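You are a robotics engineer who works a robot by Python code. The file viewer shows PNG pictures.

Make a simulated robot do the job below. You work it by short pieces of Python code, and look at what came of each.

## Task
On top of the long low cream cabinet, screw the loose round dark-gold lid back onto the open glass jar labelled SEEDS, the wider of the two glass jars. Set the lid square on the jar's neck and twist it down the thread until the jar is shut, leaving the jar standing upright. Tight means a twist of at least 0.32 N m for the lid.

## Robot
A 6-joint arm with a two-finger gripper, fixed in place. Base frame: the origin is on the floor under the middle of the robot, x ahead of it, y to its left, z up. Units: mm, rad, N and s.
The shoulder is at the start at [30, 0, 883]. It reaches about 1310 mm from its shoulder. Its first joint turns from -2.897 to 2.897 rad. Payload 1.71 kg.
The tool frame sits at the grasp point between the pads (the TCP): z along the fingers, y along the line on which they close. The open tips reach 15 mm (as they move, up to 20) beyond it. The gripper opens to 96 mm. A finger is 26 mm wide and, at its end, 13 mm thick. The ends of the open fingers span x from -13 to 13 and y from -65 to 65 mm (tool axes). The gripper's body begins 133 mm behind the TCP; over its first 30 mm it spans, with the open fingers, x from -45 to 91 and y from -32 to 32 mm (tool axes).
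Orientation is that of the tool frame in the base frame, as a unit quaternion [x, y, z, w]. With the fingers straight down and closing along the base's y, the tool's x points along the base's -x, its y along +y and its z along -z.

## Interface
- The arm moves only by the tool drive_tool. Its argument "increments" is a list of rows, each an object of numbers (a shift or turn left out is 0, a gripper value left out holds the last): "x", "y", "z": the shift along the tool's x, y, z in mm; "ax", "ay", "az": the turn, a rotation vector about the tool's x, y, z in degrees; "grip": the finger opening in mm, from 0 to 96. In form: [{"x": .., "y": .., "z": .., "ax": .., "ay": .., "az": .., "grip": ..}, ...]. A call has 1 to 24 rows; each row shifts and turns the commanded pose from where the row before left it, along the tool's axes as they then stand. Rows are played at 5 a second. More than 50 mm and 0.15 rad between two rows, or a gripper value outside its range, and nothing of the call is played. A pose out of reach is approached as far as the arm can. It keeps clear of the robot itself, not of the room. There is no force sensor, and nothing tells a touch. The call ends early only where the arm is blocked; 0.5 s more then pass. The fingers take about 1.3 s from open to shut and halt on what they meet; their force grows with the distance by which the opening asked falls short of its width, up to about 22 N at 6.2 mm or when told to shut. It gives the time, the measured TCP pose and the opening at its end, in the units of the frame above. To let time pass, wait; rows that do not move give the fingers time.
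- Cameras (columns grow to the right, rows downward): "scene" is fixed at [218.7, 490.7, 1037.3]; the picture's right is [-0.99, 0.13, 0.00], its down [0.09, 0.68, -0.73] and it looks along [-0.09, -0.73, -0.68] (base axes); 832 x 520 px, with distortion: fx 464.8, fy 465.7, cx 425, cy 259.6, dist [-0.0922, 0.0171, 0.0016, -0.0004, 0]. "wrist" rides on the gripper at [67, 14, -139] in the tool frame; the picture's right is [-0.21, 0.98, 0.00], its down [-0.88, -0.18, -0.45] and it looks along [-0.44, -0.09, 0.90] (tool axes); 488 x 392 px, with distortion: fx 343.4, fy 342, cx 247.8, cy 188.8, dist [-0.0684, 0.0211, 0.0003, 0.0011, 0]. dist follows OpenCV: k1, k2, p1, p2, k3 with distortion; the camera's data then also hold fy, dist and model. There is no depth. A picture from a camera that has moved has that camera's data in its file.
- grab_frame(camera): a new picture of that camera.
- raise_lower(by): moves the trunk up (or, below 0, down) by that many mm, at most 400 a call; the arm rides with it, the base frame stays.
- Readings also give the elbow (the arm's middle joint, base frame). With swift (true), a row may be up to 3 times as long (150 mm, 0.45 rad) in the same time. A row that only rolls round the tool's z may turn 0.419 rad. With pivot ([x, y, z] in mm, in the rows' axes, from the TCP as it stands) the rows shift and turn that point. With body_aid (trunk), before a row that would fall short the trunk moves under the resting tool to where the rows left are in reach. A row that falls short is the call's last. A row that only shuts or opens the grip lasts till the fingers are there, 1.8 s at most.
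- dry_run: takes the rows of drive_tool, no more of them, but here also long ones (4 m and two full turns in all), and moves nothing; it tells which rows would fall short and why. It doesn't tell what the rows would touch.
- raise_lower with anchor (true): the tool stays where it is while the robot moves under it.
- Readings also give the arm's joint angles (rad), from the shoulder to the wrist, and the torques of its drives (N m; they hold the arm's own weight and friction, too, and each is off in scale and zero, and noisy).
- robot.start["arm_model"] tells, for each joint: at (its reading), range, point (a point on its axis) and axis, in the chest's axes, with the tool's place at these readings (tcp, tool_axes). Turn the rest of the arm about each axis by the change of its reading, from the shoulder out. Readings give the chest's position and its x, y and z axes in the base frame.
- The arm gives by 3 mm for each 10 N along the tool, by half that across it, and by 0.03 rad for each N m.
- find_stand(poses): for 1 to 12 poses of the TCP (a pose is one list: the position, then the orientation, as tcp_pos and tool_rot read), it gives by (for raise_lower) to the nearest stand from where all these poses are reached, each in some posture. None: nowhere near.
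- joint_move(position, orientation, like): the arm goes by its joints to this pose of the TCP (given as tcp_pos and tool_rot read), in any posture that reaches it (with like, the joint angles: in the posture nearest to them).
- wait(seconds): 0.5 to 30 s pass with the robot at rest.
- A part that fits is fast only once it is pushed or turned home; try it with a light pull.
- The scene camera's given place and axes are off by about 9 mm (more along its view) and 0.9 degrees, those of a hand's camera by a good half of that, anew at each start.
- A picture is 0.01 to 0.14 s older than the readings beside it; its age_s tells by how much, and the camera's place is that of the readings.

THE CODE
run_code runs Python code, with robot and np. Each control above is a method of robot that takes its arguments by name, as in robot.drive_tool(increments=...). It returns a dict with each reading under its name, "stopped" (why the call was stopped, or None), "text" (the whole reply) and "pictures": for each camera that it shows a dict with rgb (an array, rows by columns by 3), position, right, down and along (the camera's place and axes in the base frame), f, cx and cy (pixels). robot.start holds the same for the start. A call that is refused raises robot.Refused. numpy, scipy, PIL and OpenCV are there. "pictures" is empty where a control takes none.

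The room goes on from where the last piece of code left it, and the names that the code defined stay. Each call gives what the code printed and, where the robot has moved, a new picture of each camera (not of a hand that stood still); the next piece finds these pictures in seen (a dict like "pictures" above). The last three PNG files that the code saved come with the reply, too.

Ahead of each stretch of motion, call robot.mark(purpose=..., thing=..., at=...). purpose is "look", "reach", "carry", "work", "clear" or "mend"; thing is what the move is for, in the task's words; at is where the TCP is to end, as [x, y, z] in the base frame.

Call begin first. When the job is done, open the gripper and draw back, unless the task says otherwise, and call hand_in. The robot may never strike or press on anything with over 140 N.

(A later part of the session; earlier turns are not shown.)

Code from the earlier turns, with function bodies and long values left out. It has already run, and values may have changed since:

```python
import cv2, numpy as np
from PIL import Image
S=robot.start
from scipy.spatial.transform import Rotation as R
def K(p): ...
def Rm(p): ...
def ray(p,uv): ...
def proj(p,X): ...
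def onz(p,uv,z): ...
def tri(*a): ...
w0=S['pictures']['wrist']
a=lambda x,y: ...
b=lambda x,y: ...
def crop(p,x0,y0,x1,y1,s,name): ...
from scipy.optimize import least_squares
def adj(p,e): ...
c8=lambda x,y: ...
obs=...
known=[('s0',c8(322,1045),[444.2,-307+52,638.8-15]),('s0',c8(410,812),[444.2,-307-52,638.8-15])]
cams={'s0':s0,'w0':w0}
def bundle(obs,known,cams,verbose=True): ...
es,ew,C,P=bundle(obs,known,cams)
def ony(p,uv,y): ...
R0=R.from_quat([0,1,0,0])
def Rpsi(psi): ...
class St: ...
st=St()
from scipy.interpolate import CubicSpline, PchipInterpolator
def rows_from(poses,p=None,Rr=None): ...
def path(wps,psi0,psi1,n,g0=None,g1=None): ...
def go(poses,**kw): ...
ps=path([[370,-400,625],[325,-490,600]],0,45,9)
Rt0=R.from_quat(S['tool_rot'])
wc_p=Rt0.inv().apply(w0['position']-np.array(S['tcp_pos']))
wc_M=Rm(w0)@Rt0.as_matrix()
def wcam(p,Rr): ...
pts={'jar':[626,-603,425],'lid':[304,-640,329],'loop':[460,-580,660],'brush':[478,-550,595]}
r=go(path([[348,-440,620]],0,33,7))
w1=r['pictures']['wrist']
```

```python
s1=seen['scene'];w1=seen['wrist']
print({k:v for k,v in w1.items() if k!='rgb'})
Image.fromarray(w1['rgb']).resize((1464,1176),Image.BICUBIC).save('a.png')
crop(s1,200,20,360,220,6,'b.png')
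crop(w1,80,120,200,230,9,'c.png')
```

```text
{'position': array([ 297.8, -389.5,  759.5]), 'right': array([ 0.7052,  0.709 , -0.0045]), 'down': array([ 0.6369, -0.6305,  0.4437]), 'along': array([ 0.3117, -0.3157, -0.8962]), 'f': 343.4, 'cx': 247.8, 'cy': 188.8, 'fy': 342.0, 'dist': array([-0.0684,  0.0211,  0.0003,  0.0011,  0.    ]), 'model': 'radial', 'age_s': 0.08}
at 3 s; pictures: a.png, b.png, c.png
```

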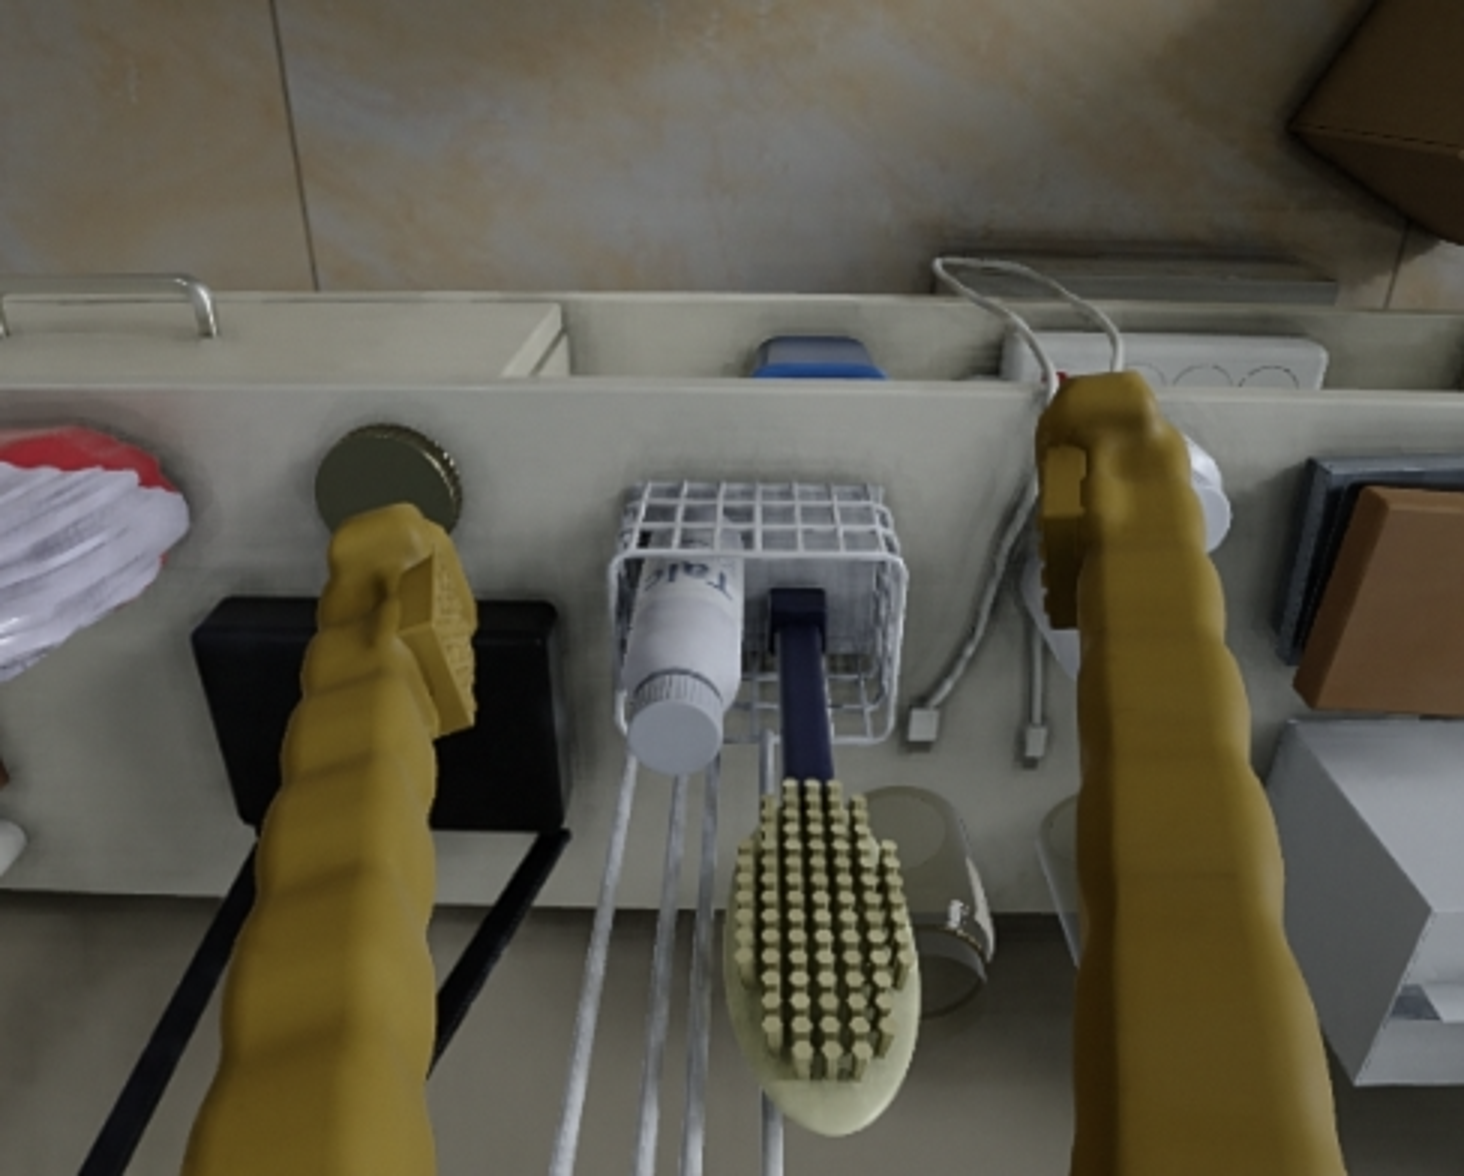

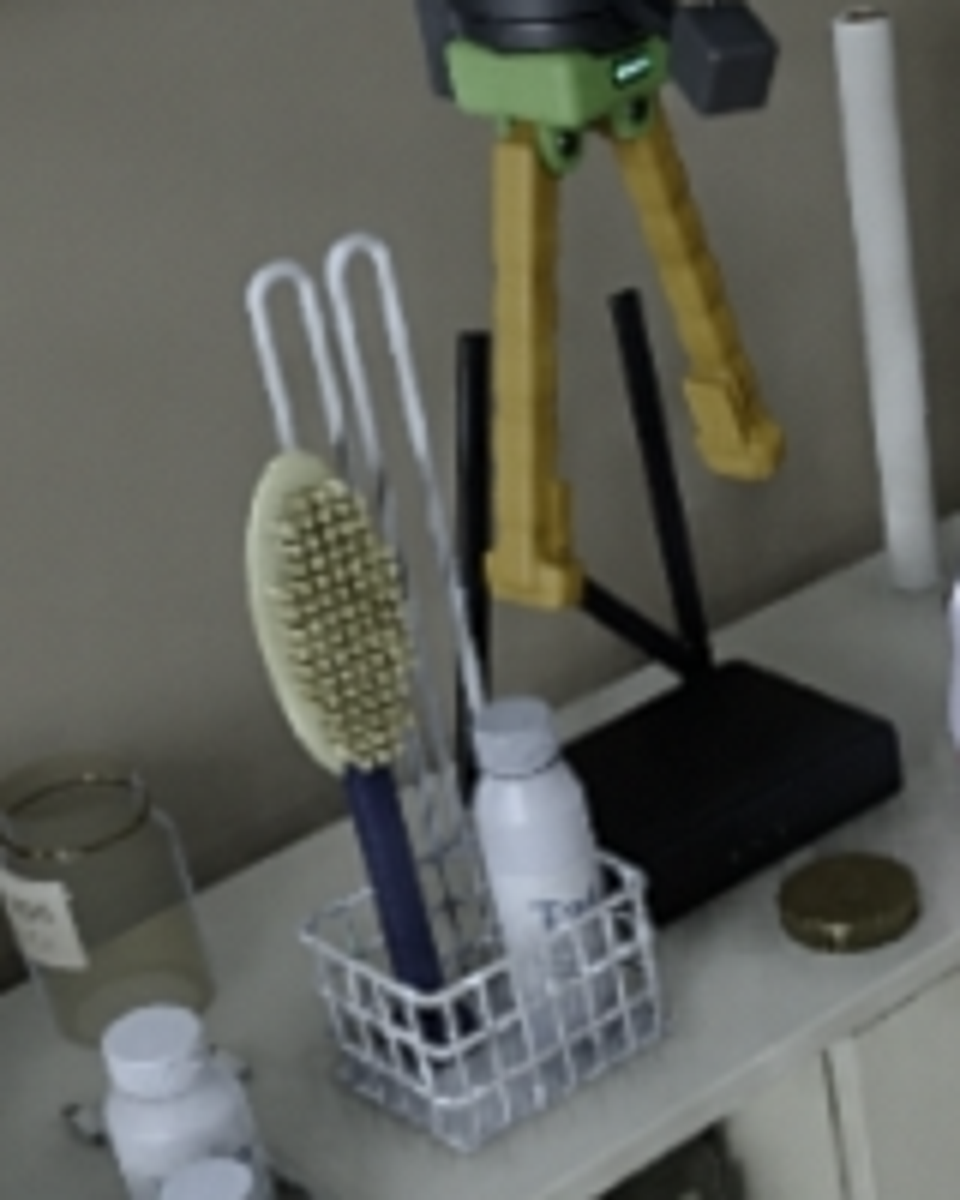

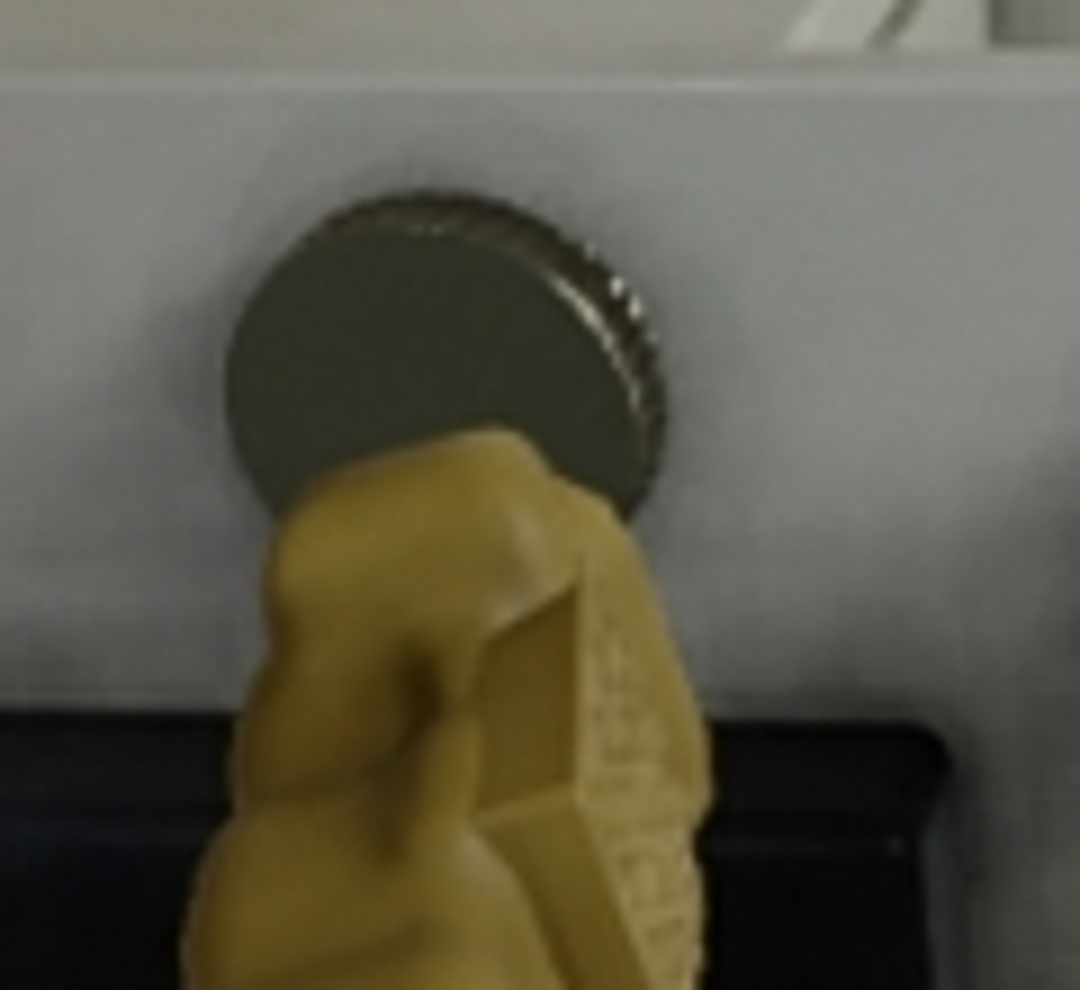

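```python
t3=lambda x,y:((x+.5)/3-.5,(y+.5)/3-.5)
c6=lambda x,y:(200+(x+.5)/6-.5,20+(y+.5)/6-.5)
cams['w1']=w1
obs['lid']=[('s0',(300+41.4-.5,130+38.0-.5)),('w1',(80+432/9-.5,120+408/9-.5))]
obs['talc']=[('s0',c6(516,717)),('w1',t3(675,735))]
obs['brushtop']=[('s0',c6(297,453)),('w1',t3(835,1125))]
obs['brushneck'].append(('w1',t3(808,783)))
obs['book1'].append(('w1',t3(1312,708)))
obs['book2'].append(('w1',t3(1385,492)))
obs['basket1']=[('s0',c6(428,1000)),('w0',b(330,303)),('w1',t3(902,560))]
obs['basket2']=[('s0',c6(306,933)),('w0',b(218,478)),('w1',t3(888,738))]
obs['basket3']=[('s0',c6(640,875)),('w0',b(55,222)),('w1',t3(615,558))]
obs['boxw']=[('w0',b(556,644)),('w1',t3(1288,720))]
obs['boxw2']=[('w0',b(445,905)),('w1',t3(1357,1084))]
obs['boxw3']=[('w0',b(538,797)),('w1',t3(1432,912))]
obs['carton']=[('w0',b(820,262)),('w1',t3(1288,128))]
obs['drawer']=[('w0',b(212,42)),('w1',t3(558,305))]
obs['plug']=[('s0',c6(230,1063)),('w1',t3(922,725))]
obs['plug2']=[('s0',c6(84,1120)),('w1',t3(1034,742))]
obs['router']=[('s0',c6(893,728)),('w1',t3(195,637))]
es,ew,C,P=bundle(obs,known,cams)
for z in (305,315,325):
    print('z',z)
    nn=lambda X:round((X[0]-X[1])/2**.5)
    print(' edge s',[nn(onz(C['s0'],a(*p),z)) for p in [(300,1025),(500,893),(830,680),(1100,508)]])
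    print(' edge w',[nn(onz(C['w0'],b(*p),z)) for p in [(20,0),(300,188),(600,370),(890,552)]])
    print(' edge w1',[nn(onz(C['w1'],t3(*p),z)) for p in [(20,388),(600,387),(1400,398)]])
    print(' back s',[nn(onz(C['s0'],a(*p),z)) for p in [(120,748),(420,592),(860,372)]])
    print(' back w',[nn(onz(C['w0'],b(*p),z)) for p in [(85,587),(460,767)]])
    print(' back w1',[nn(onz(C['w1'],t3(*p),z)) for p in [(100,893),(650,908),(1030,912)]])
```

```text
es [ 0.  -0.1  5.7] [ 0.6  -0.15  0.4 ] ew [-1.   1.1 -2.3] [0.39 0.47 0.12]
ring [ 631.3 -612.9  413.1] [[0.4, 0.2], [0.0, 0.3]]
capbig [ 563.5 -433.3  418.8] [[-0.8, -0.1], [-0.1, -0.3]]
capsm [ 543.  -384.8  381.2] [[-0.2, -0.0], [-0.0, -0.1]]
book1 [ 652.4 -396.8  386.8] [[0.2, -0.0], [-0.0, 1.2], [-0.1, -0.7]]
book2 [ 584.1 -321.2  383.2] [[-0.1, -0.6], [1.0, 0.6], [-0.9, -0.4]]
basket1 [ 464.  -474.5  395.3] [[0.7, 0.6], [-16.7, 14.5], [0.5, -2.5]]
basket2 [ 526.4 -538.3  395.3] [[-0.9, -0.8], [0.3, 0.1], [-0.5, -0.5]]
brushneck [ 485.9 -549.8  455.6] [[0.3, 2.0], [-0.2, -0.7], [0.5, 1.3]]
red [ 544.8 -384.6  180.7] [[0.1, 0.0], [0.0, 0.1]]
tile [505.4  83.2 -13.7] [[-0.6, 0.0], [-0.2, -0.6]]
roll [617.7  18.6 247.4] [[0.3, 0.1], [0.1, 0.3]]
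roll2 [642.7 -79.4 235.9] [[0.5, 0.1], [0.1, 0.4]]
lid [ 304.5 -637.5  333.9] [[0.4, -0.1], [0.1, 0.1]]
talc [ 424.8 -556.3  476.3] [[-0.7, -0.2], [-0.1, -0.2]]
brushtop [ 481.7 -545.3  597.9] [[-0.1, -0.1], [-0.0, -0.1]]
basket3 [ 386.8 -558.9  395.3] [[-0.2, 0.3], [0.1, -1.4], [0.1, 1.5]]
boxw [ 722.3 -413.3  314.2] [[0.4, -1.0], [0.0, 1.3]]
boxw2 [ 800.2 -491.7  450.1] [[-0.0, 0.1], [0.0, -0.1]]
boxw3 [ 721.2 -413.4  450.9] [[-0.0, 0.0], [0.0, -0.0]]
carton [ 588.9 -154.6  -13. ] [[0.1, -0.2], [0.0, 0.2]]
drawer [ 307.9 -574.5  128.7] [[-0.1, 0.1], [-0.0, -0.2]]
plug [ 577.5 -548.9  324.3] [[-0.7, -0.3], [-0.2, -0.3]]
plug2 [ 630.8 -515.7  321.4] [[1.0, 0.4], [0.2, 0.5]]
router [ 282.5 -752.9  350.9] [[0.0, -0.0], [0.0, 0.0]]
k s0 [ 1. -1.]
k s0 [-0.8  0.4]
z 305
 edge s [629, 630, 631, 632]
 edge w [617, 625, 625, 628]
 edge w1 [623, 623, 625]
 back s [956, 952, 945]
 back w [952, 954]
 back w1 [946, 947, 949]
z 315
 edge s [618, 619, 619, 621]
 edge w [614, 622, 622, 625]
 edge w1 [620, 620, 622]
 back s [940, 936, 929]
 back w [942, 944]
 back w1 [936, 937, 938]
z 325
 edge s [607, 607, 608, 610]
 edge w [611, 619, 619, 621]
 edge w1 [617, 617, 619]
 back s [924, 921, 914]
 back w [932, 934]
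 back w1 [926, 927, 928]
at 3 s; pictures: none, as the robot has not moved
```

```python
obs['basket1']=[('s0',c6(428,1000)),('w1',t3(902,560))]
r=go(path([[310,-560,535],[304.5,-637.5,395]],33,45,11,96,88))
def pics(n):
    s=robot.grab_frame(camera='scene')['pictures']['scene']; w=robot.grab_frame(camera='wrist')['pictures']['wrist']
    globals()['s%d'%n]=s; globals()['w%d'%n]=w; cams['w%d'%n]=w; return s,w
pics(2)
Image.fromarray(w2['rgb']).resize((1464,1176),Image.BICUBIC).save('a.png')
crop(s2,280,60,400,200,8,'b.png')
```

```text
t 5.4 stopped None tcp [304.0, -636.8, 395.9] err [-0.5  0.7  0.9] roterr [ 0.17 -0.19 -0.18] open 88.8
 q [1.176, 1.136, 0.0, 2.843, 0.014, 1.56, -0.393] tau [-0.67, -37.58, -0.01, -8.83, -0.05, -0.25, -0.44]
at 5 s; pictures: scene, wrist, a.png, b.png
```

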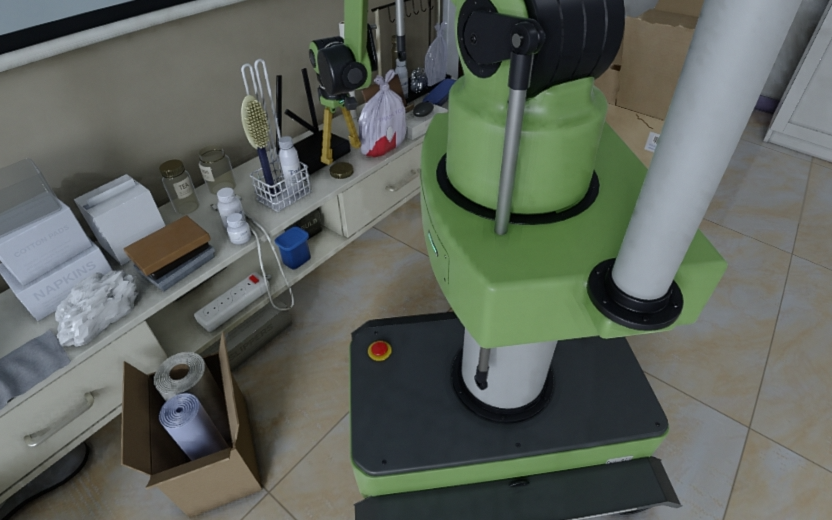

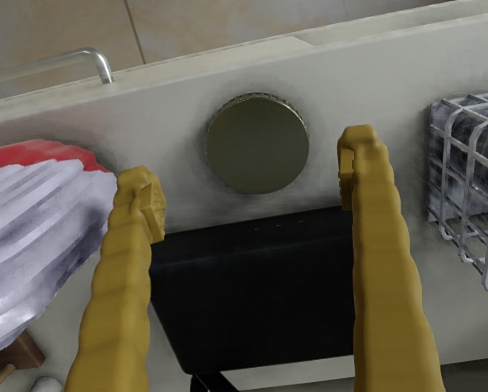

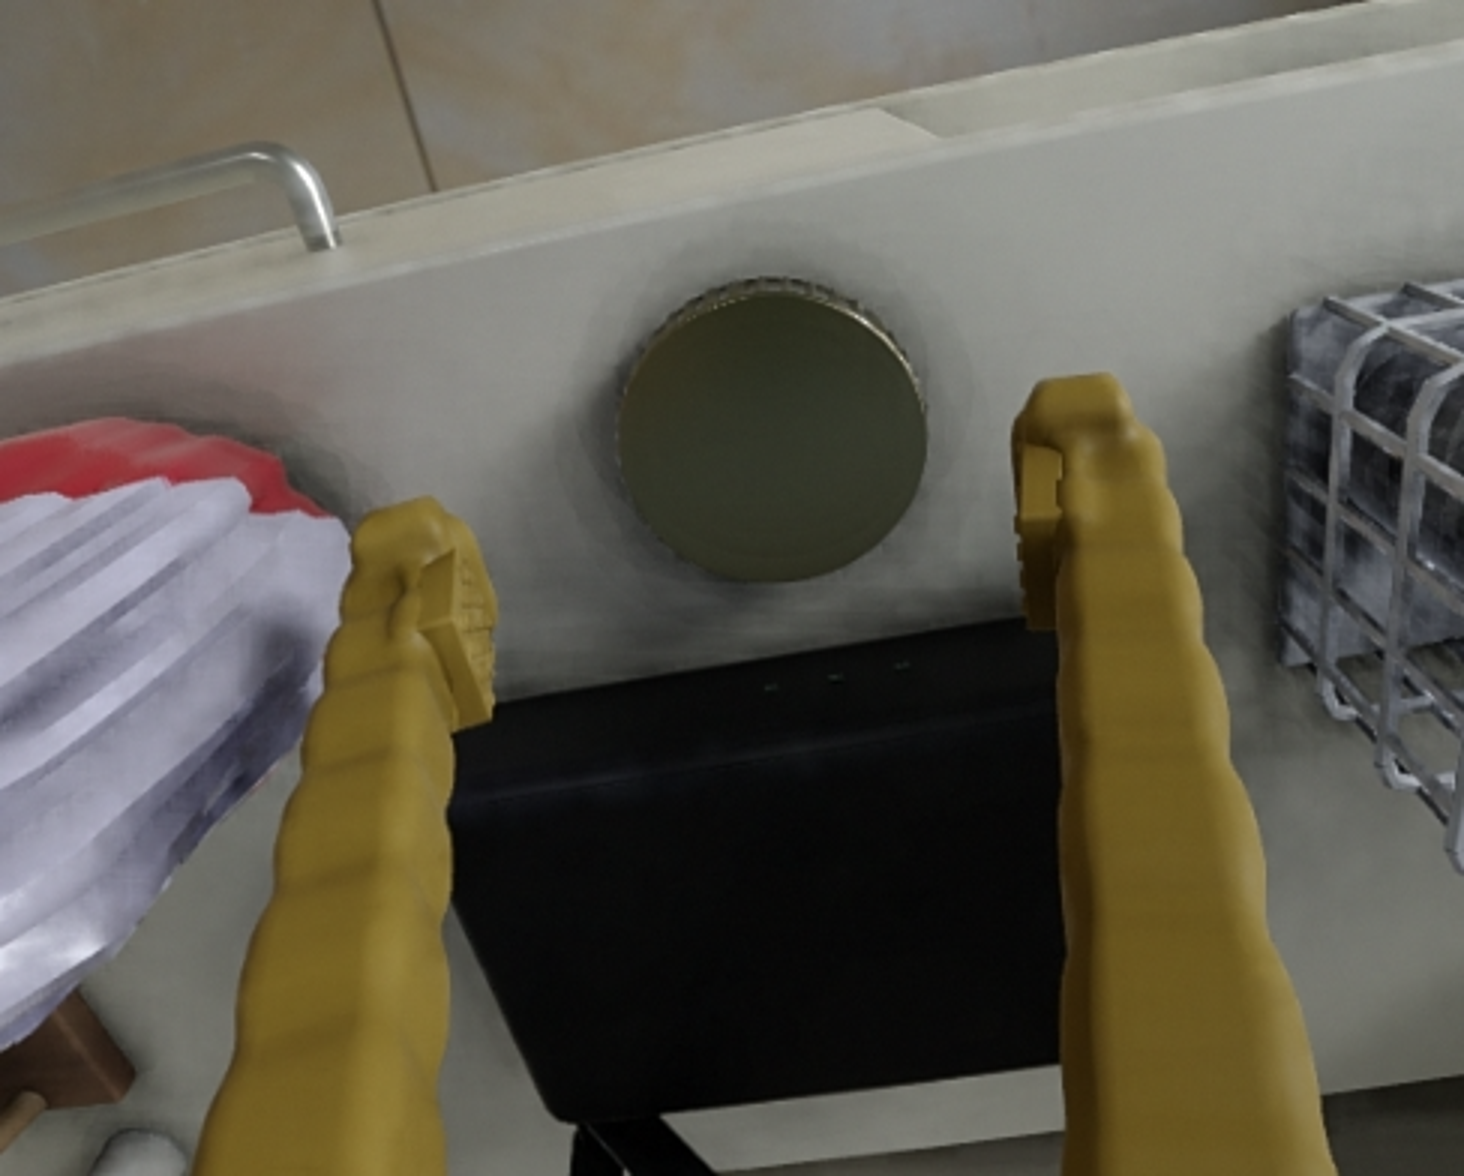

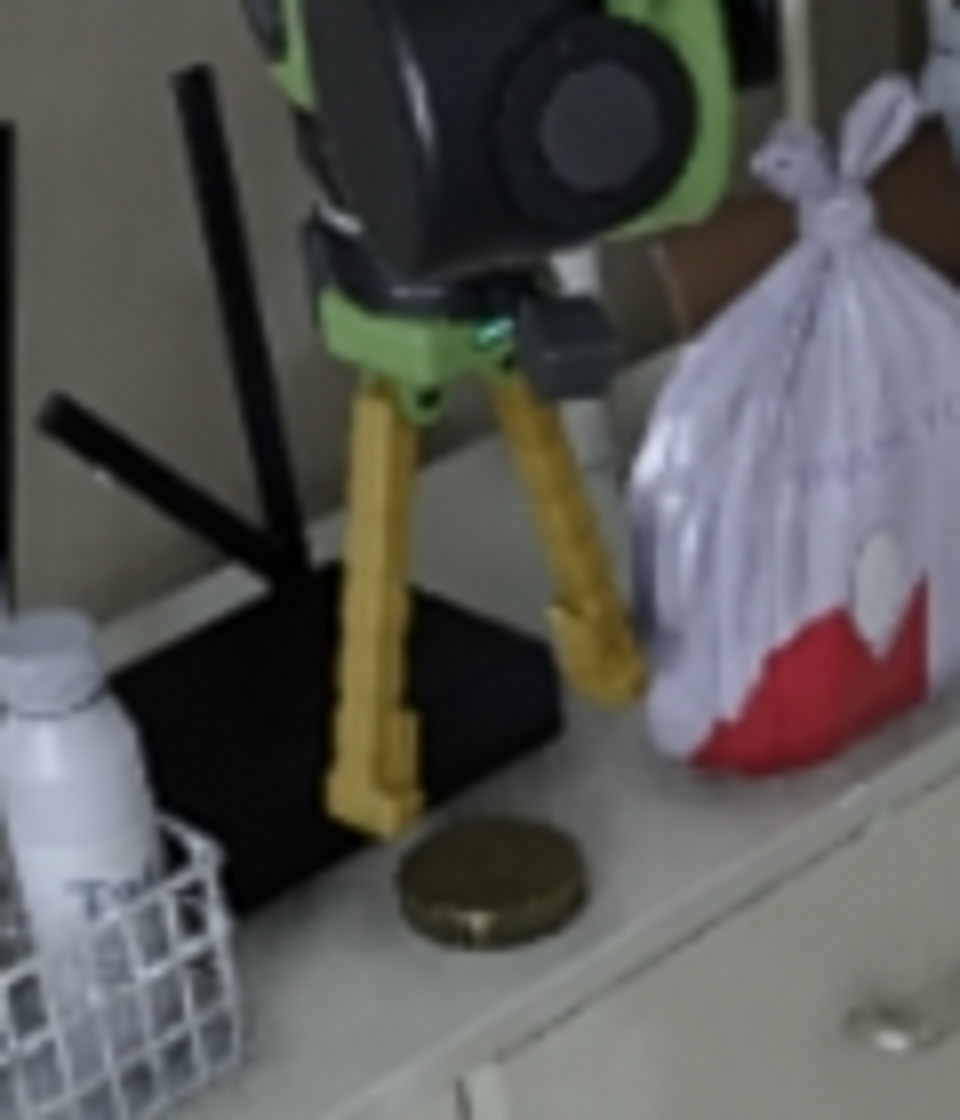

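```python
crop(w2,195,80,325,205,9,'a.png')
crop(w2,105,155,185,255,10,'b.png')
crop(w2,325,115,405,225,10,'c.png')
print(st.log[-1]['tool_rot'],{k:v for k,v in w2.items() if k!='rgb'})
```

```text
[0.381, 0.924, -0.002, 0.001] {'position': array([ 266.8, -577.5,  535.1]), 'right': array([ 0.8377,  0.5461, -0.0015]), 'down': array([ 0.4887, -0.7484,  0.4485]), 'along': array([ 0.2439, -0.3764, -0.8938]), 'f': 343.4, 'cx': 247.8, 'cy': 188.8, 'fy': 342.0, 'dist': array([-0.0684,  0.0211,  0.0003,  0.0011,  0.    ]), 'model': 'radial', 'age_s': 0.093}
at 5 s; pictures: a.png, b.png, c.png
```

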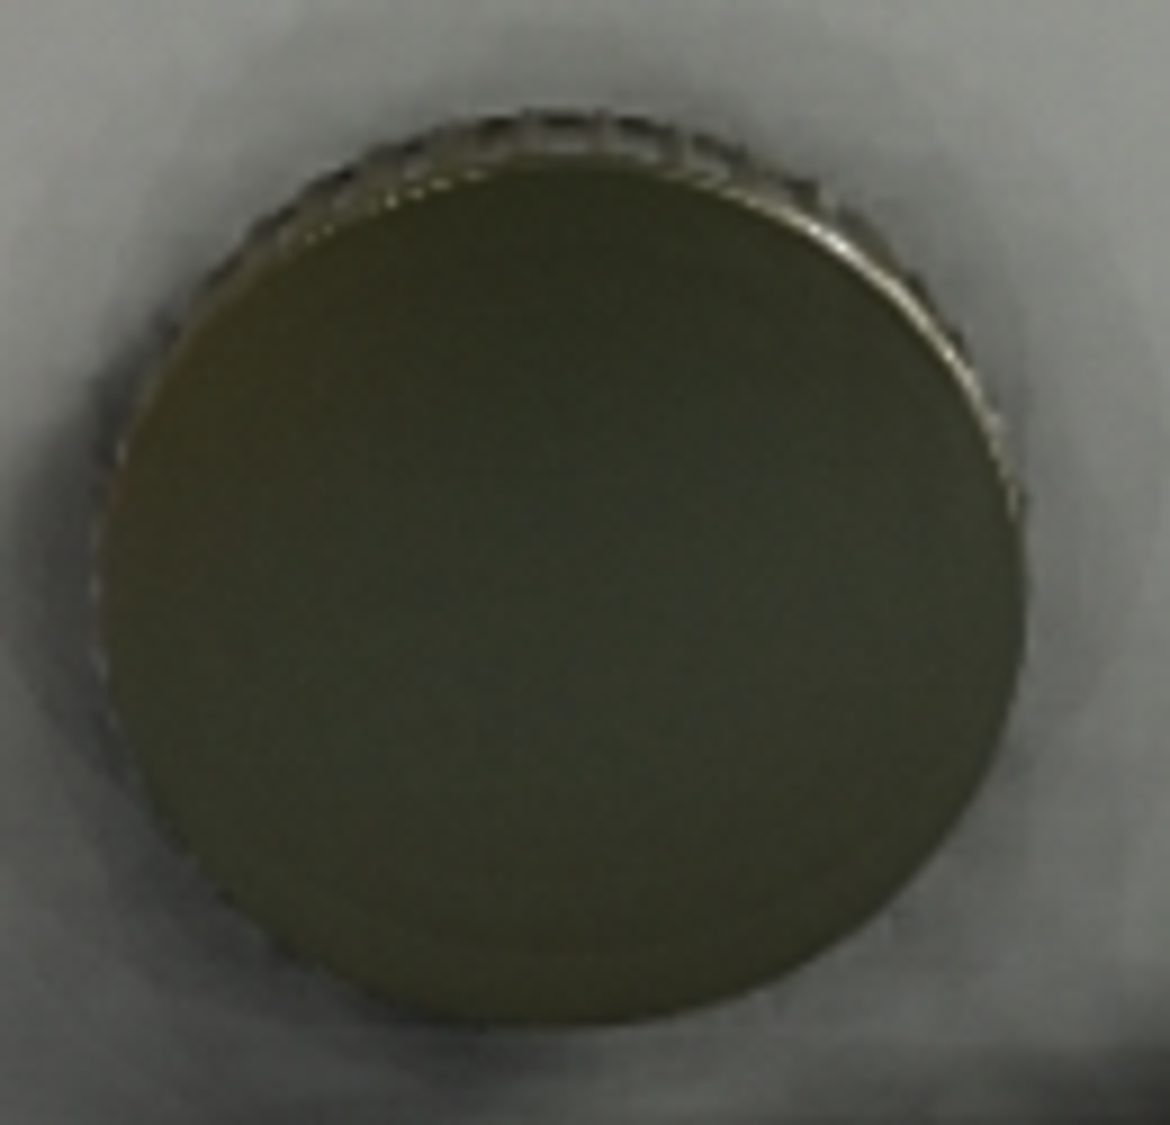

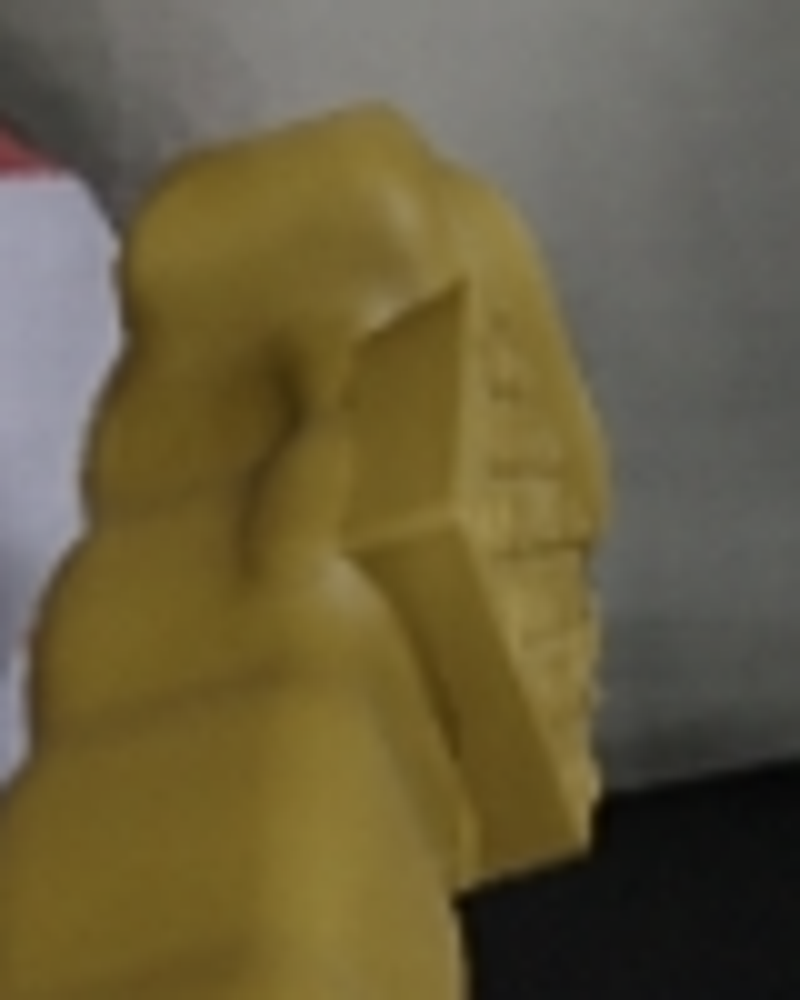

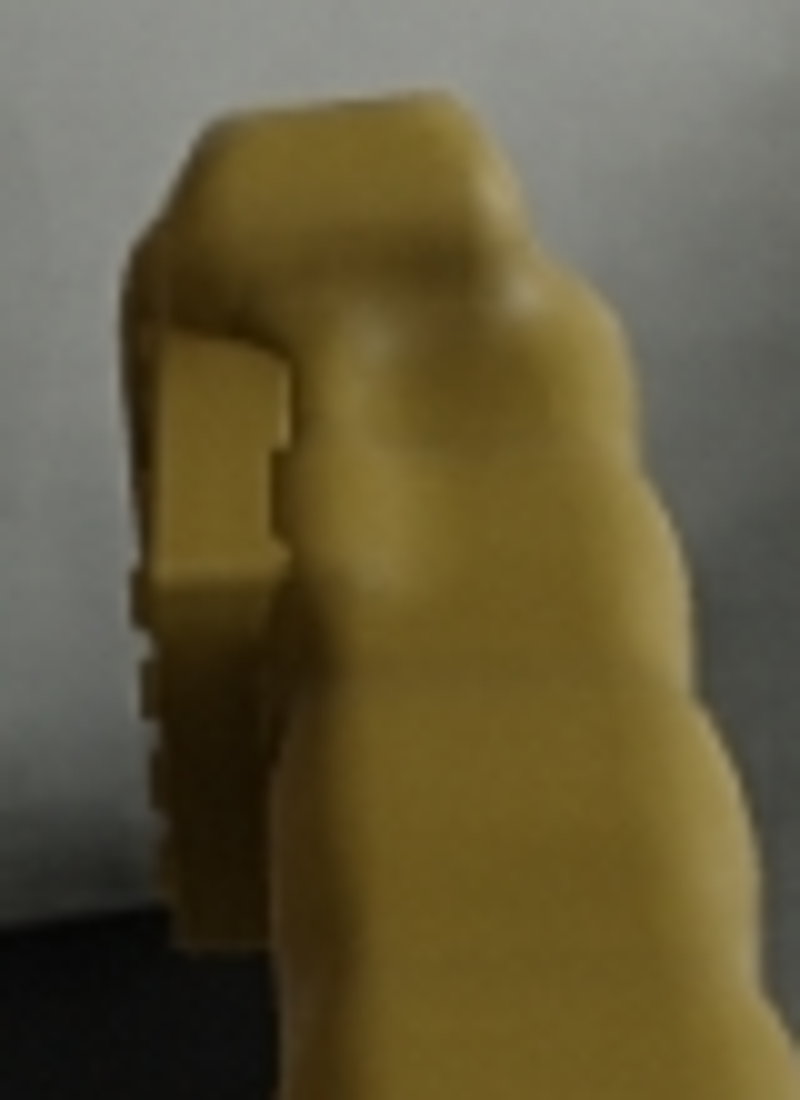

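```python
def cp(x0,y0,s): return lambda x,y:(x0+(x+.5)/s-.5,y0+(y+.5)/s-.5)
fa=cp(195,80,9);fb=cp(105,155,10);fc=cp(325,115,10)
Rt2=R.from_quat(st.log[-1]['tool_rot']); pt2=np.array(st.log[-1]['tcp_pos'])
wt=dict(w0); wt['position']=wc_p; wt['right'],wt['down'],wt['along']=wc_M   # camera in tool frame
pad_obs=[(fb(458,518),1,-1),(fb(585,847),-1,-1),(fc(155,583),1,1),(fc(172,948),-1,1)]
f9=cp(80,120,9); f10=cp(300,130,10)
lid_top={'w2':[fa(*p) for p in [(100,600),(120,720),(190,860),(300,960),(430,1015),(570,1030),(720,1003),(860,925),(970,795),(1018,660),(1024,580),(965,368),(840,238),(570,152),(300,238),(150,400)]],
 'w1':[f9(*p) for p in [(226,390),(240,470),(272,520),(245,300),(300,245),(430,222),(560,282),(610,335),(645,420)]],
 's0':[f10(*p) for p in [(298,398),(330,345),(415,320),(500,338),(530,385),(400,445)]]}
lid_bot={'w2':[fa(*p) for p in [(570,110),(400,145),(740,145),(290,205)]],'w1':[f9(*p) for p in [(440,190),(530,210),(600,255),(655,340),(667,410)]],'s0':[f10(*p) for p in [(400,487),(330,467),(490,465)]]}
edge={'s0':[a(*p) for p in [(300,1025),(500,893),(830,680),(1100,508)]],'w1':[t3(*p) for p in [(20,388),(600,387),(1400,398)]],'w2':[t3(*p) for p in [(20,358),(500,248),(1000,143),(1400,68)]]}
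obs['handle']=[('w1',t3(208,336)),('w2',t3(322,248))]
obs['drawer'].append(('w2',t3(880,110)))
f8=cp(280,60,8)
known=known[:2]+[('s0',f8(385,830),pt2+Rt2.apply([0,48,16])),('s0',f8(612,698),pt2+Rt2.apply([0,-48,16]))]
def circ_res(cam,uvs,c,z,rad):
    out=[]
    for uv in uvs:
        X=onz(cam,uv,z); v=X[:2]-c; Y=np.r_[c+v/np.linalg.norm(v)*rad,z]
        t=np.r_[-v[1],v[0],0]/np.linalg.norm(v); pq=proj(cam,[Y,Y+t*.5]); tt=pq[1]-pq[0]; tt/=np.linalg.norm(tt)
        d=pq[0]-uv; out.append(d[0]*tt[1]-d[1]*tt[0])
    return np.array(out)
def bundle2(extra,e0,verbose=True):
    names=list(obs); X0=[tri(*[(cams[c],uv) for c,uv in obs[n]])[0] for n in names]; ne=len(e0)
    def mk(x): return {k:adj(p,x[:6] if k[0]=='s' else x[6:12]) for k,p in cams.items()}
    def f(x):
        C=mk(x); r=[x[:3]/7,x[3:6]/0.011,x[6:9]/3.5,x[9:12]/0.006]; o=12+ne
        for i,n in enumerate(names):
            for c,uv in obs[n]: r.append((proj(C[c],x[o+3*i:o+3+3*i])[0]-uv)/1.0)
        for c,uv,X in known: r.append((proj(C[c],X)[0]-uv)/1.2)
        r+=extra(C,adj(wt,x[6:12]),x[12:o])
        return np.concatenate(r)
    x0=np.concatenate([np.zeros(12),e0]+X0)
    s=least_squares(f,x0,loss='soft_l1',x_scale=np.r_[[5]*3,[.01]*3,[5]*3,[.01]*3,[5]*(len(x0)-12)],max_nfev=40)
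    C=mk(s.x); o=12+ne; P={n:s.x[o+3*i:o+3+3*i] for i,n in enumerate(names)}
    sd=np.sqrt(np.diag(np.linalg.pinv(s.jac.T@s.jac)))
    print('es',s.x[:3].round(1),np.degrees(s.x[3:6]).round(2),'ew',s.x[6:9].round(1),np.degrees(s.x[9:12]).round(2),'sd',sd[6:9].round(1),np.degrees(sd[9:12]).round(2))
    print('e',s.x[12:o].round(1),'\nsd',sd[12:o].round(1))
    if verbose:
        for rr in extra(C,adj(wt,s.x[6:12]),s.x[12:o]): print(np.round(rr,1))
    return s.x[:6],s.x[6:12],C,P,s.x[12:o]
def ex1(C,W,e):
    lx,ly,zt,zb,rad,px,py,pz,n0,n1=e[:10]; r=[]
    for uv,sx,sy in pad_obs: r.append((proj(W,[sx*px,sy*py,pz])[0]-uv)/0.4)
    for c,u in lid_top.items(): r.append(circ_res(C[c],u,np.array([lx,ly]),zt,rad)/0.7)
    for c,u in lid_bot.items(): r.append(circ_res(C[c],u,np.array([lx,ly]),zb,rad+.3)/0.7)
    for c,u in edge.items():
        X=np.array([onz(C[c],uv,zb) for uv in u]); r.append(((X[:,0]-X[:,1])/2**.5-n0-n1*0.001*(X[:,0]+X[:,1]))/2.5)
    return r
e0=np.array([304,-637,333,317,32,9,41,-12,620,0.])
es,ew,C,P,e=bundle2(ex1,e0)
print({k:P[k].round(1) for k in ['ring','boxw','plug','plug2','brushtop','tile','carton']})
```

```text
es [ 1.3 -0.2 18.8] [0.38 0.26 0.37] ew [-1.6 -1.1 -5.6] [ 0.78 -0.19  0.59] sd [0.4 2.  2.5] [0.15 0.12 0.1 ]
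e [ 310.3 -636.2  337.7  324.3   32.2    8.7   39.7  -18.9  617.4   -6.1] 
sd [1.3 1.9 2.9 3.  0.3 0.3 1.  3.6 2.2 3.3]
[ 0.1 -0.2]
[-0.1 -0.1]
[-1.3  0.3]
[2.1 0.1]
[-0.3 -0.5  0.2  0.6  0.3  0.1  0.1 -0.1 -0.3 -0.5 -0.5  0.3  0.5  1.
 -0.1 -0.1]
[-0.4  0.4  0.4  0.4  0.5  0.2 -0.3 -0.   0.2]
[ 0.   0.2  0.1 -0.6 -0.2 -0.3]
[ 0.2 -0.6  0.2 -0.7]
[-0.   0.3  0.5 -0.  -0.4]
[-0.3 -0.7 -0.8]
[-0.6 -0.4 -0.6 -0.3]
[-0.   0.1  0.5]
[-0.1  0.2  0.5  0.8]
{'ring': array([ 629. , -600.8,  423.7]), 'boxw': array([ 721.8, -405.8,  322. ]), 'plug': array([ 577.2, -541.6,  334.2]), 'plug2': array([ 629.6, -508.1,  331.8]), 'brushtop': array([ 482.9, -541.5,  601.1]), 'tile': array([501.5,  81.2,   7.6]), 'carton': array([ 591.8, -147.4,  -12.8])}
at 5 s; pictures: none, as the robot has not moved
```

```python
for w,r in [(w0,S),(w1,st.log[0]),(w2,st.log[1])]:
    Rt=R.from_quat(r['tool_rot']); print(Rt.inv().apply(w['position']-np.array(r['tcp_pos'])).round(2), np.degrees(R.from_matrix((Rm(w)@Rt.as_matrix())@wc_M.T).as_rotvec()).round(2))
for n in obs: print(n,P[n].round(1),[(c,np.round(proj(C[c],P[n])[0]-uv,1).tolist()) for c,uv in obs[n]])
for c,uv,X in known: print('k',c,(proj(C[c],X)[0]-uv).round(1))
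crop(w2,400,70,488,300,5,'a.png')
crop(w1,190,150,320,260,9,'b.png')
crop(w2,0,0,200,200,6,'c.png')
```

```text
[  68.08   15.8  -138.96] [ 0. -0.  0.]
[  68.3    15.14 -140.51] [-0.31 -0.01  0.03]
[  67.72   15.44 -139.48] [-0.06  0.09 -0.17]
ring [ 629.  -600.8  423.7] [('s0', [0.3, 0.1]), ('w0', [0.0, 0.2])]
capbig [ 562.1 -427.2  426.8] [('s0', [-0.7, -0.2]), ('w0', [-0.1, -0.4])]
capsm [ 541.6 -379.4  389.7] [('s0', [-0.1, -0.0]), ('w0', [-0.0, -0.1])]
book1 [ 649.1 -390.2  396.1] [('s0', [0.1, -0.0]), ('w0', [-0.3, 1.0]), ('w1', [-0.1, -1.0])]
book2 [ 581.5 -316.3  391.6] [('s0', [0.0, -0.5]), ('w0', [0.9, 0.5]), ('w1', [-0.7, -0.3])]
basket1 [ 466.5 -472.3  402.1] [('s0', [0.3, 0.1]), ('w1', [0.1, 0.1])]
basket2 [ 527.4 -532.1  401.8] [('s0', [-1.1, -0.4]), ('w0', [-0.1, 0.2]), ('w1', [-0.2, -0.8])]
brushneck [ 487.4 -544.8  460. ] [('s0', [0.3, 2.5]), ('w0', [-0.4, -0.6]), ('w1', [0.6, 0.9])]
red [ 543.8 -377.7  195.3] [('s0', [-0.0, -0.0]), ('w0', [-0.0, -0.0])]
tile [501.5  81.2   7.6] [('s0', [-0.3, 0.0]), ('w0', [-0.1, -0.3])]
roll [611.   19.3 261.7] [('s0', [0.5, 0.1]), ('w0', [0.1, 0.5])]
roll2 [636.5 -76.9 250.2] [('s0', [0.5, 0.1]), ('w0', [0.1, 0.5])]
lid [ 308.7 -632.7  340.9] [('s0', [0.6, -0.1]), ('w1', [0.2, 0.2])]
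talc [ 426.3 -552.1  480.8] [('s0', [-0.3, -0.1]), ('w1', [-0.1, -0.1])]
brushtop [ 482.9 -541.5  601.1] [('s0', [-0.3, -0.3]), ('w1', [-0.0, -0.1])]
basket3 [ 389.6 -555.   399.3] [('s0', [0.0, 0.9]), ('w0', [-0.2, -1.3]), ('w1', [0.6, 1.4])]
boxw [ 721.8 -405.8  322. ] [('w0', [0.4, -0.9]), ('w1', [-0.0, 1.0])]
boxw2 [ 795.8 -482.1  459.9] [('w0', [-0.2, 0.5]), ('w1', [0.0, -0.5])]
boxw3 [ 717.  -405.8  460.1] [('w0', [-0.1, 0.2]), ('w1', [0.0, -0.2])]
carton [ 591.8 -147.4  -12.8] [('w0', [-0.0, 0.0]), ('w1', [-0.0, -0.0])]
drawer [ 314.4 -567.3  142.1] [('w0', [-0.7, 0.2]), ('w1', [1.2, -0.4]), ('w2', [-0.2, -0.0])]
plug [ 577.2 -541.6  334.2] [('s0', [-0.8, -0.3]), ('w1', [-0.2, -0.4])]
plug2 [ 629.6 -508.1  331.8] [('s0', [0.8, 0.4]), ('w1', [0.2, 0.4])]
router [ 288.2 -746.8  357.9] [('s0', [0.1, -0.0]), ('w1', [0.0, 0.0])]
handle [ 188.3 -690.3  230. ] [('w1', [-0.1, -0.0]), ('w2', [0.1, 0.0])]
k s0 [ 1.1 -0.5]
k s0 [-0.2  0.8]
k s0 [ 0.9 -1.7]
k s0 [-1.9 -0. ]
at 5 s; pictures: a.png, b.png, c.png
```

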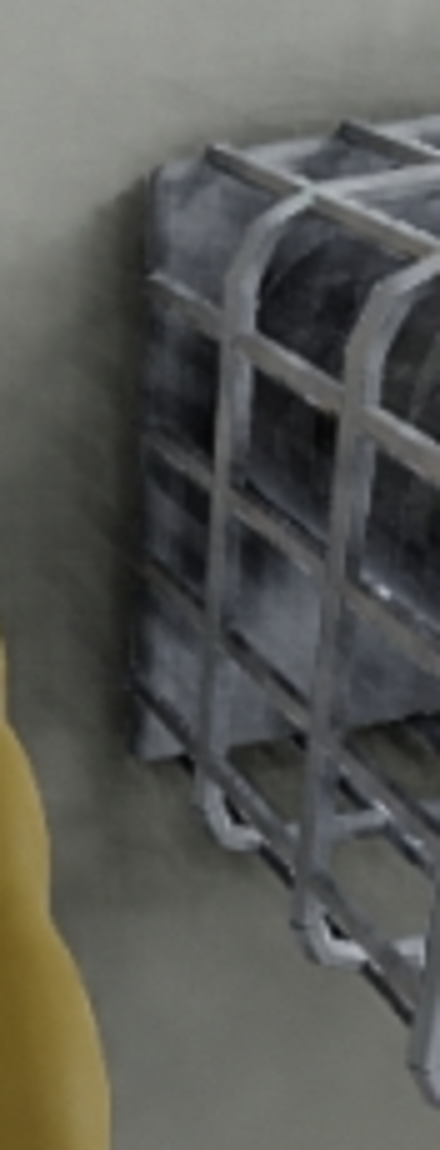

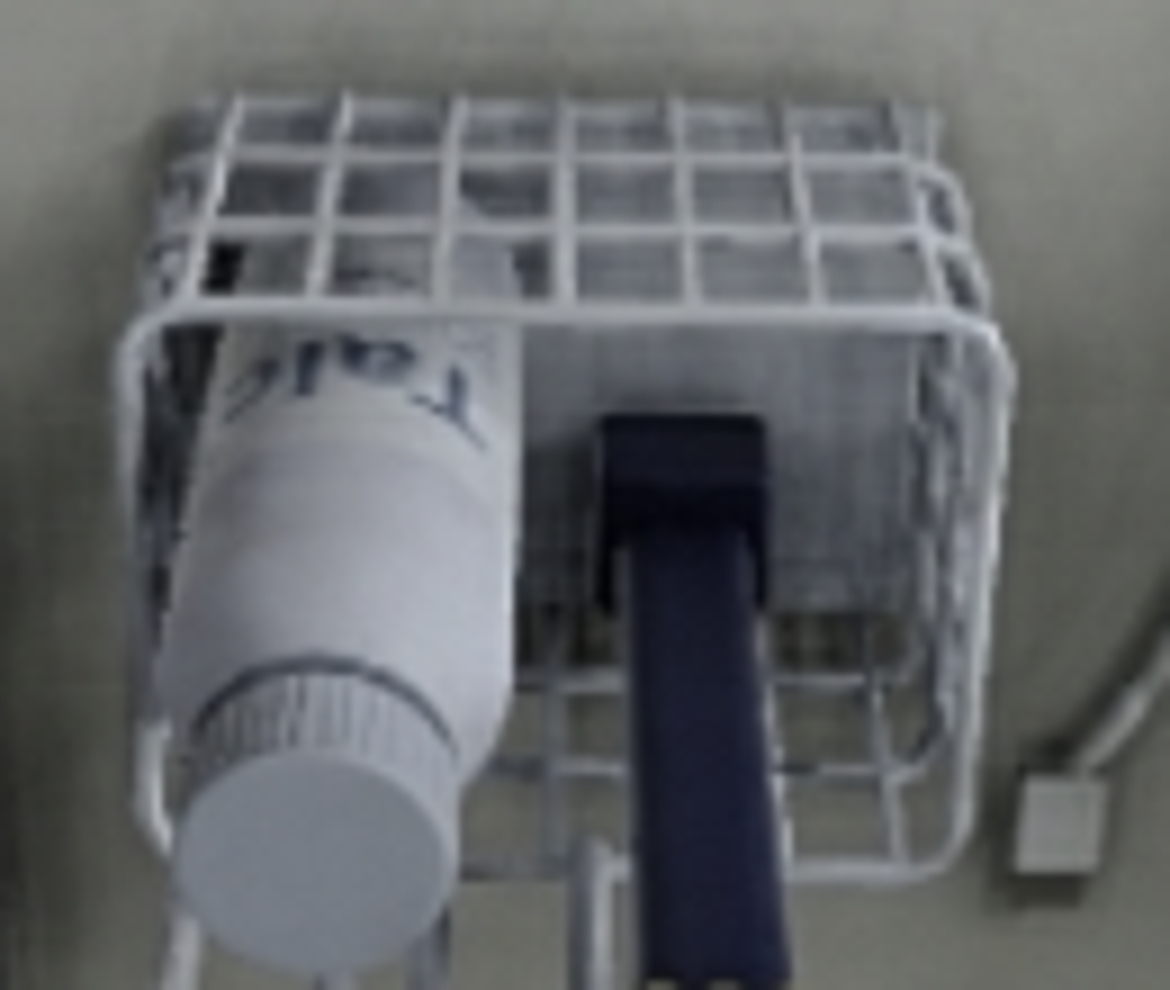

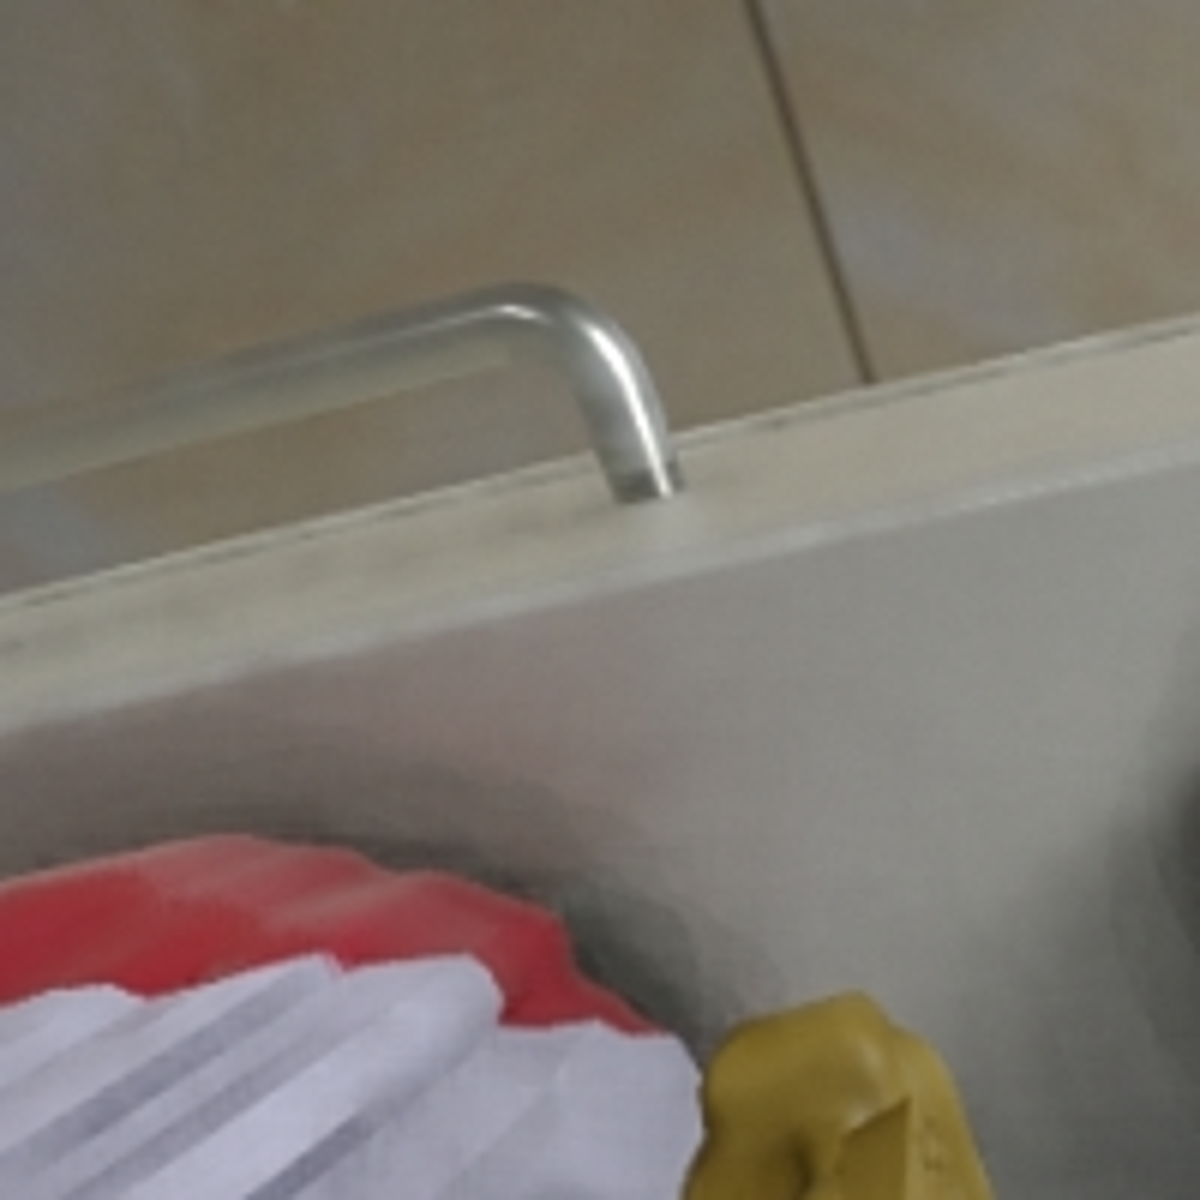

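```python
g5=cp(400,70,5); g9=cp(190,150,9)
obs['bk_a']=[('w1',g9(235,98)),('w2',g5(210,148)),('w0',b(140,192))][:2]
obs['bk_b']=[('w1',g9(218,160)),('w2',g5(312,192))]
obs['bk_c']=[('w1',g9(345,96)),('w2',g5(342,127))]
obs.pop('lid',None); obs.pop('brushneck',None); obs.pop('basket3',None)
def bundle3(extra,e0,verbose=True,nfev=30):
    names=list(obs); X0=[tri(*[(cams[c],uv) for c,uv in obs[n]])[0] for n in names]; ne=len(e0)
    wn=[k for k in cams if k[0]=='w']; o0=12+ne; o=o0+6*len(wn)
    def mk(x): return {k:(adj(p,x[:6]) if k[0]=='s' else adj(p,x[6:12]+x[o0+6*wn.index(k):o0+6*wn.index(k)+6])) for k,p in cams.items()}
    def f(x):
        C=mk(x); r=[x[:3]/np.array([5,5,9]),x[3:6]/0.010,x[6:9]/np.array([2.5,2.5,4]),x[9:12]/0.006,(x[o0:o].reshape(-1,6)/np.r_[[.5]*3,[.0025]*3]).ravel()]
        for i,n in enumerate(names):
            for c,uv in obs[n]: r.append((proj(C[c],x[o+3*i:o+3+3*i])[0]-uv)/0.8)
        for c,uv,X in known: r.append((proj(C[c],X)[0]-uv)/1.5)
        r+=extra(C,adj(wt,x[6:12]),x[12:o0])
        return np.concatenate(r)
    x0=np.concatenate([np.zeros(12),e0,np.zeros(6*len(wn))]+X0)
    xs=np.r_[[5]*3,[.01]*3,[5]*3,[.01]*3,[5]*ne,([1]*3+[.003]*3)*len(wn),[5]*(3*len(names))]
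    s=least_squares(f,x0,x_scale=xs,max_nfev=nfev)
    C=mk(s.x); P={n:s.x[o+3*i:o+3+3*i] for i,n in enumerate(names)}
    sd=np.sqrt(np.diag(np.linalg.pinv(s.jac.T@s.jac,rcond=1e-15)))
    print('cost',round(s.cost,1),'es',s.x[:3].round(1),np.degrees(s.x[3:6]).round(2),'ew',s.x[6:9].round(1),np.degrees(s.x[9:12]).round(2),'sd',sd[6:9].round(1),np.degrees(sd[9:12]).round(2))
    print('e',s.x[12:o0].round(1),'\nsd',sd[12:o0].round(1))
    if verbose:
        for rr in extra(C,adj(wt,s.x[6:12]),s.x[12:o0]): print(np.round(rr,1))
    return s.x[:6],s.x[6:12],C,P,s.x[12:o0]
wt['position']=np.array([67.7,15.0,-139.5]); wt['right'],wt['down'],wt['along']=R.from_rotvec(np.radians([-.12,.03,-.05])).as_matrix()@wc_M
def ex1(C,W,e):
    lx,ly,zt,zb,rad,px,py,pz,n0,n1=e[:10]; r=[]
    for uv,sx,sy in pad_obs: r.append((proj(W,[sx*px,sy*py,pz])[0]-uv)/1.0)
    for c,u in lid_top.items(): r.append(circ_res(C[c],u,np.array([lx,ly]),zt,rad)/0.5)
    for c,u in lid_bot.items(): r.append(circ_res(C[c],u,np.array([lx,ly]),zb,rad+.3)/0.6)
    for c,u in edge.items():
        X=np.array([onz(C[c],uv,zb) for uv in u]); r.append(((X[:,0]-X[:,1])/2**.5-n0-n1*0.001*(X[:,0]+X[:,1]))/2.5)
    return r
es,ew,C,P,e=bundle3(ex1,e0,False)
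print({k:P[k].round(1) for k in ['ring','boxw','plug','plug2','brushtop','tile','carton','bk_a','bk_c']})
```

```text
cost 27.3 es [ 1.7 -1.  16.6] [0.45 0.27 0.47] ew [-0.5  1.1 -3.8] [ 0.48 -0.06  0.57] sd [0.6 1.7 2.3] [0.21 0.2  0.17]
e [ 311.2 -637.   336.3  323.    32.3    8.3   38.4  -22.3  618.4   -6.6] 
sd [1.3 2.  2.6 2.6 0.3 0.3 1.  3.1 2.4 3.6]
{'ring': array([ 630.8, -601.9,  422. ]), 'boxw': array([ 724.5, -406.7,  317.8]), 'plug': array([ 578.2, -542.3,  332.2]), 'plug2': array([ 631.1, -509. ,  329.3]), 'brushtop': array([ 484. , -541.7,  600.2]), 'tile': array([502.5,  81.7,   3.1]), 'carton': array([ 591. , -148.5,  -12.5]), 'bk_a': array([ 391.5, -548.2,  324.6]), 'bk_c': array([ 403.7, -536.5,  324.1])}
at 5 s; pictures: none, as the robot has not moved
```

```python
r=go(path([[310.5,-637,358],[310.8,-637,344.5]],45,45,5,88,82))
pics(3)
Image.fromarray(w3['rgb']).resize((1464,1176),Image.BICUBIC).save('a.png')
crop(s3,305,120,385,195,12,'b.png')
```

```text
t 7.1 stopped None tcp [309.4, -637.1, 344.7] err [-1.4 -0.1  0.2] roterr [-0.17  0.19 -0.08] open 81.6
 q [1.168, 1.236, 0.0, 2.875, 0.014, 1.569, -0.384] tau [-0.2, -38.61, 0.04, -8.21, 0.05, -0.21, -0.46]
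at 7 s; pictures: scene, wrist, a.png, b.png
```

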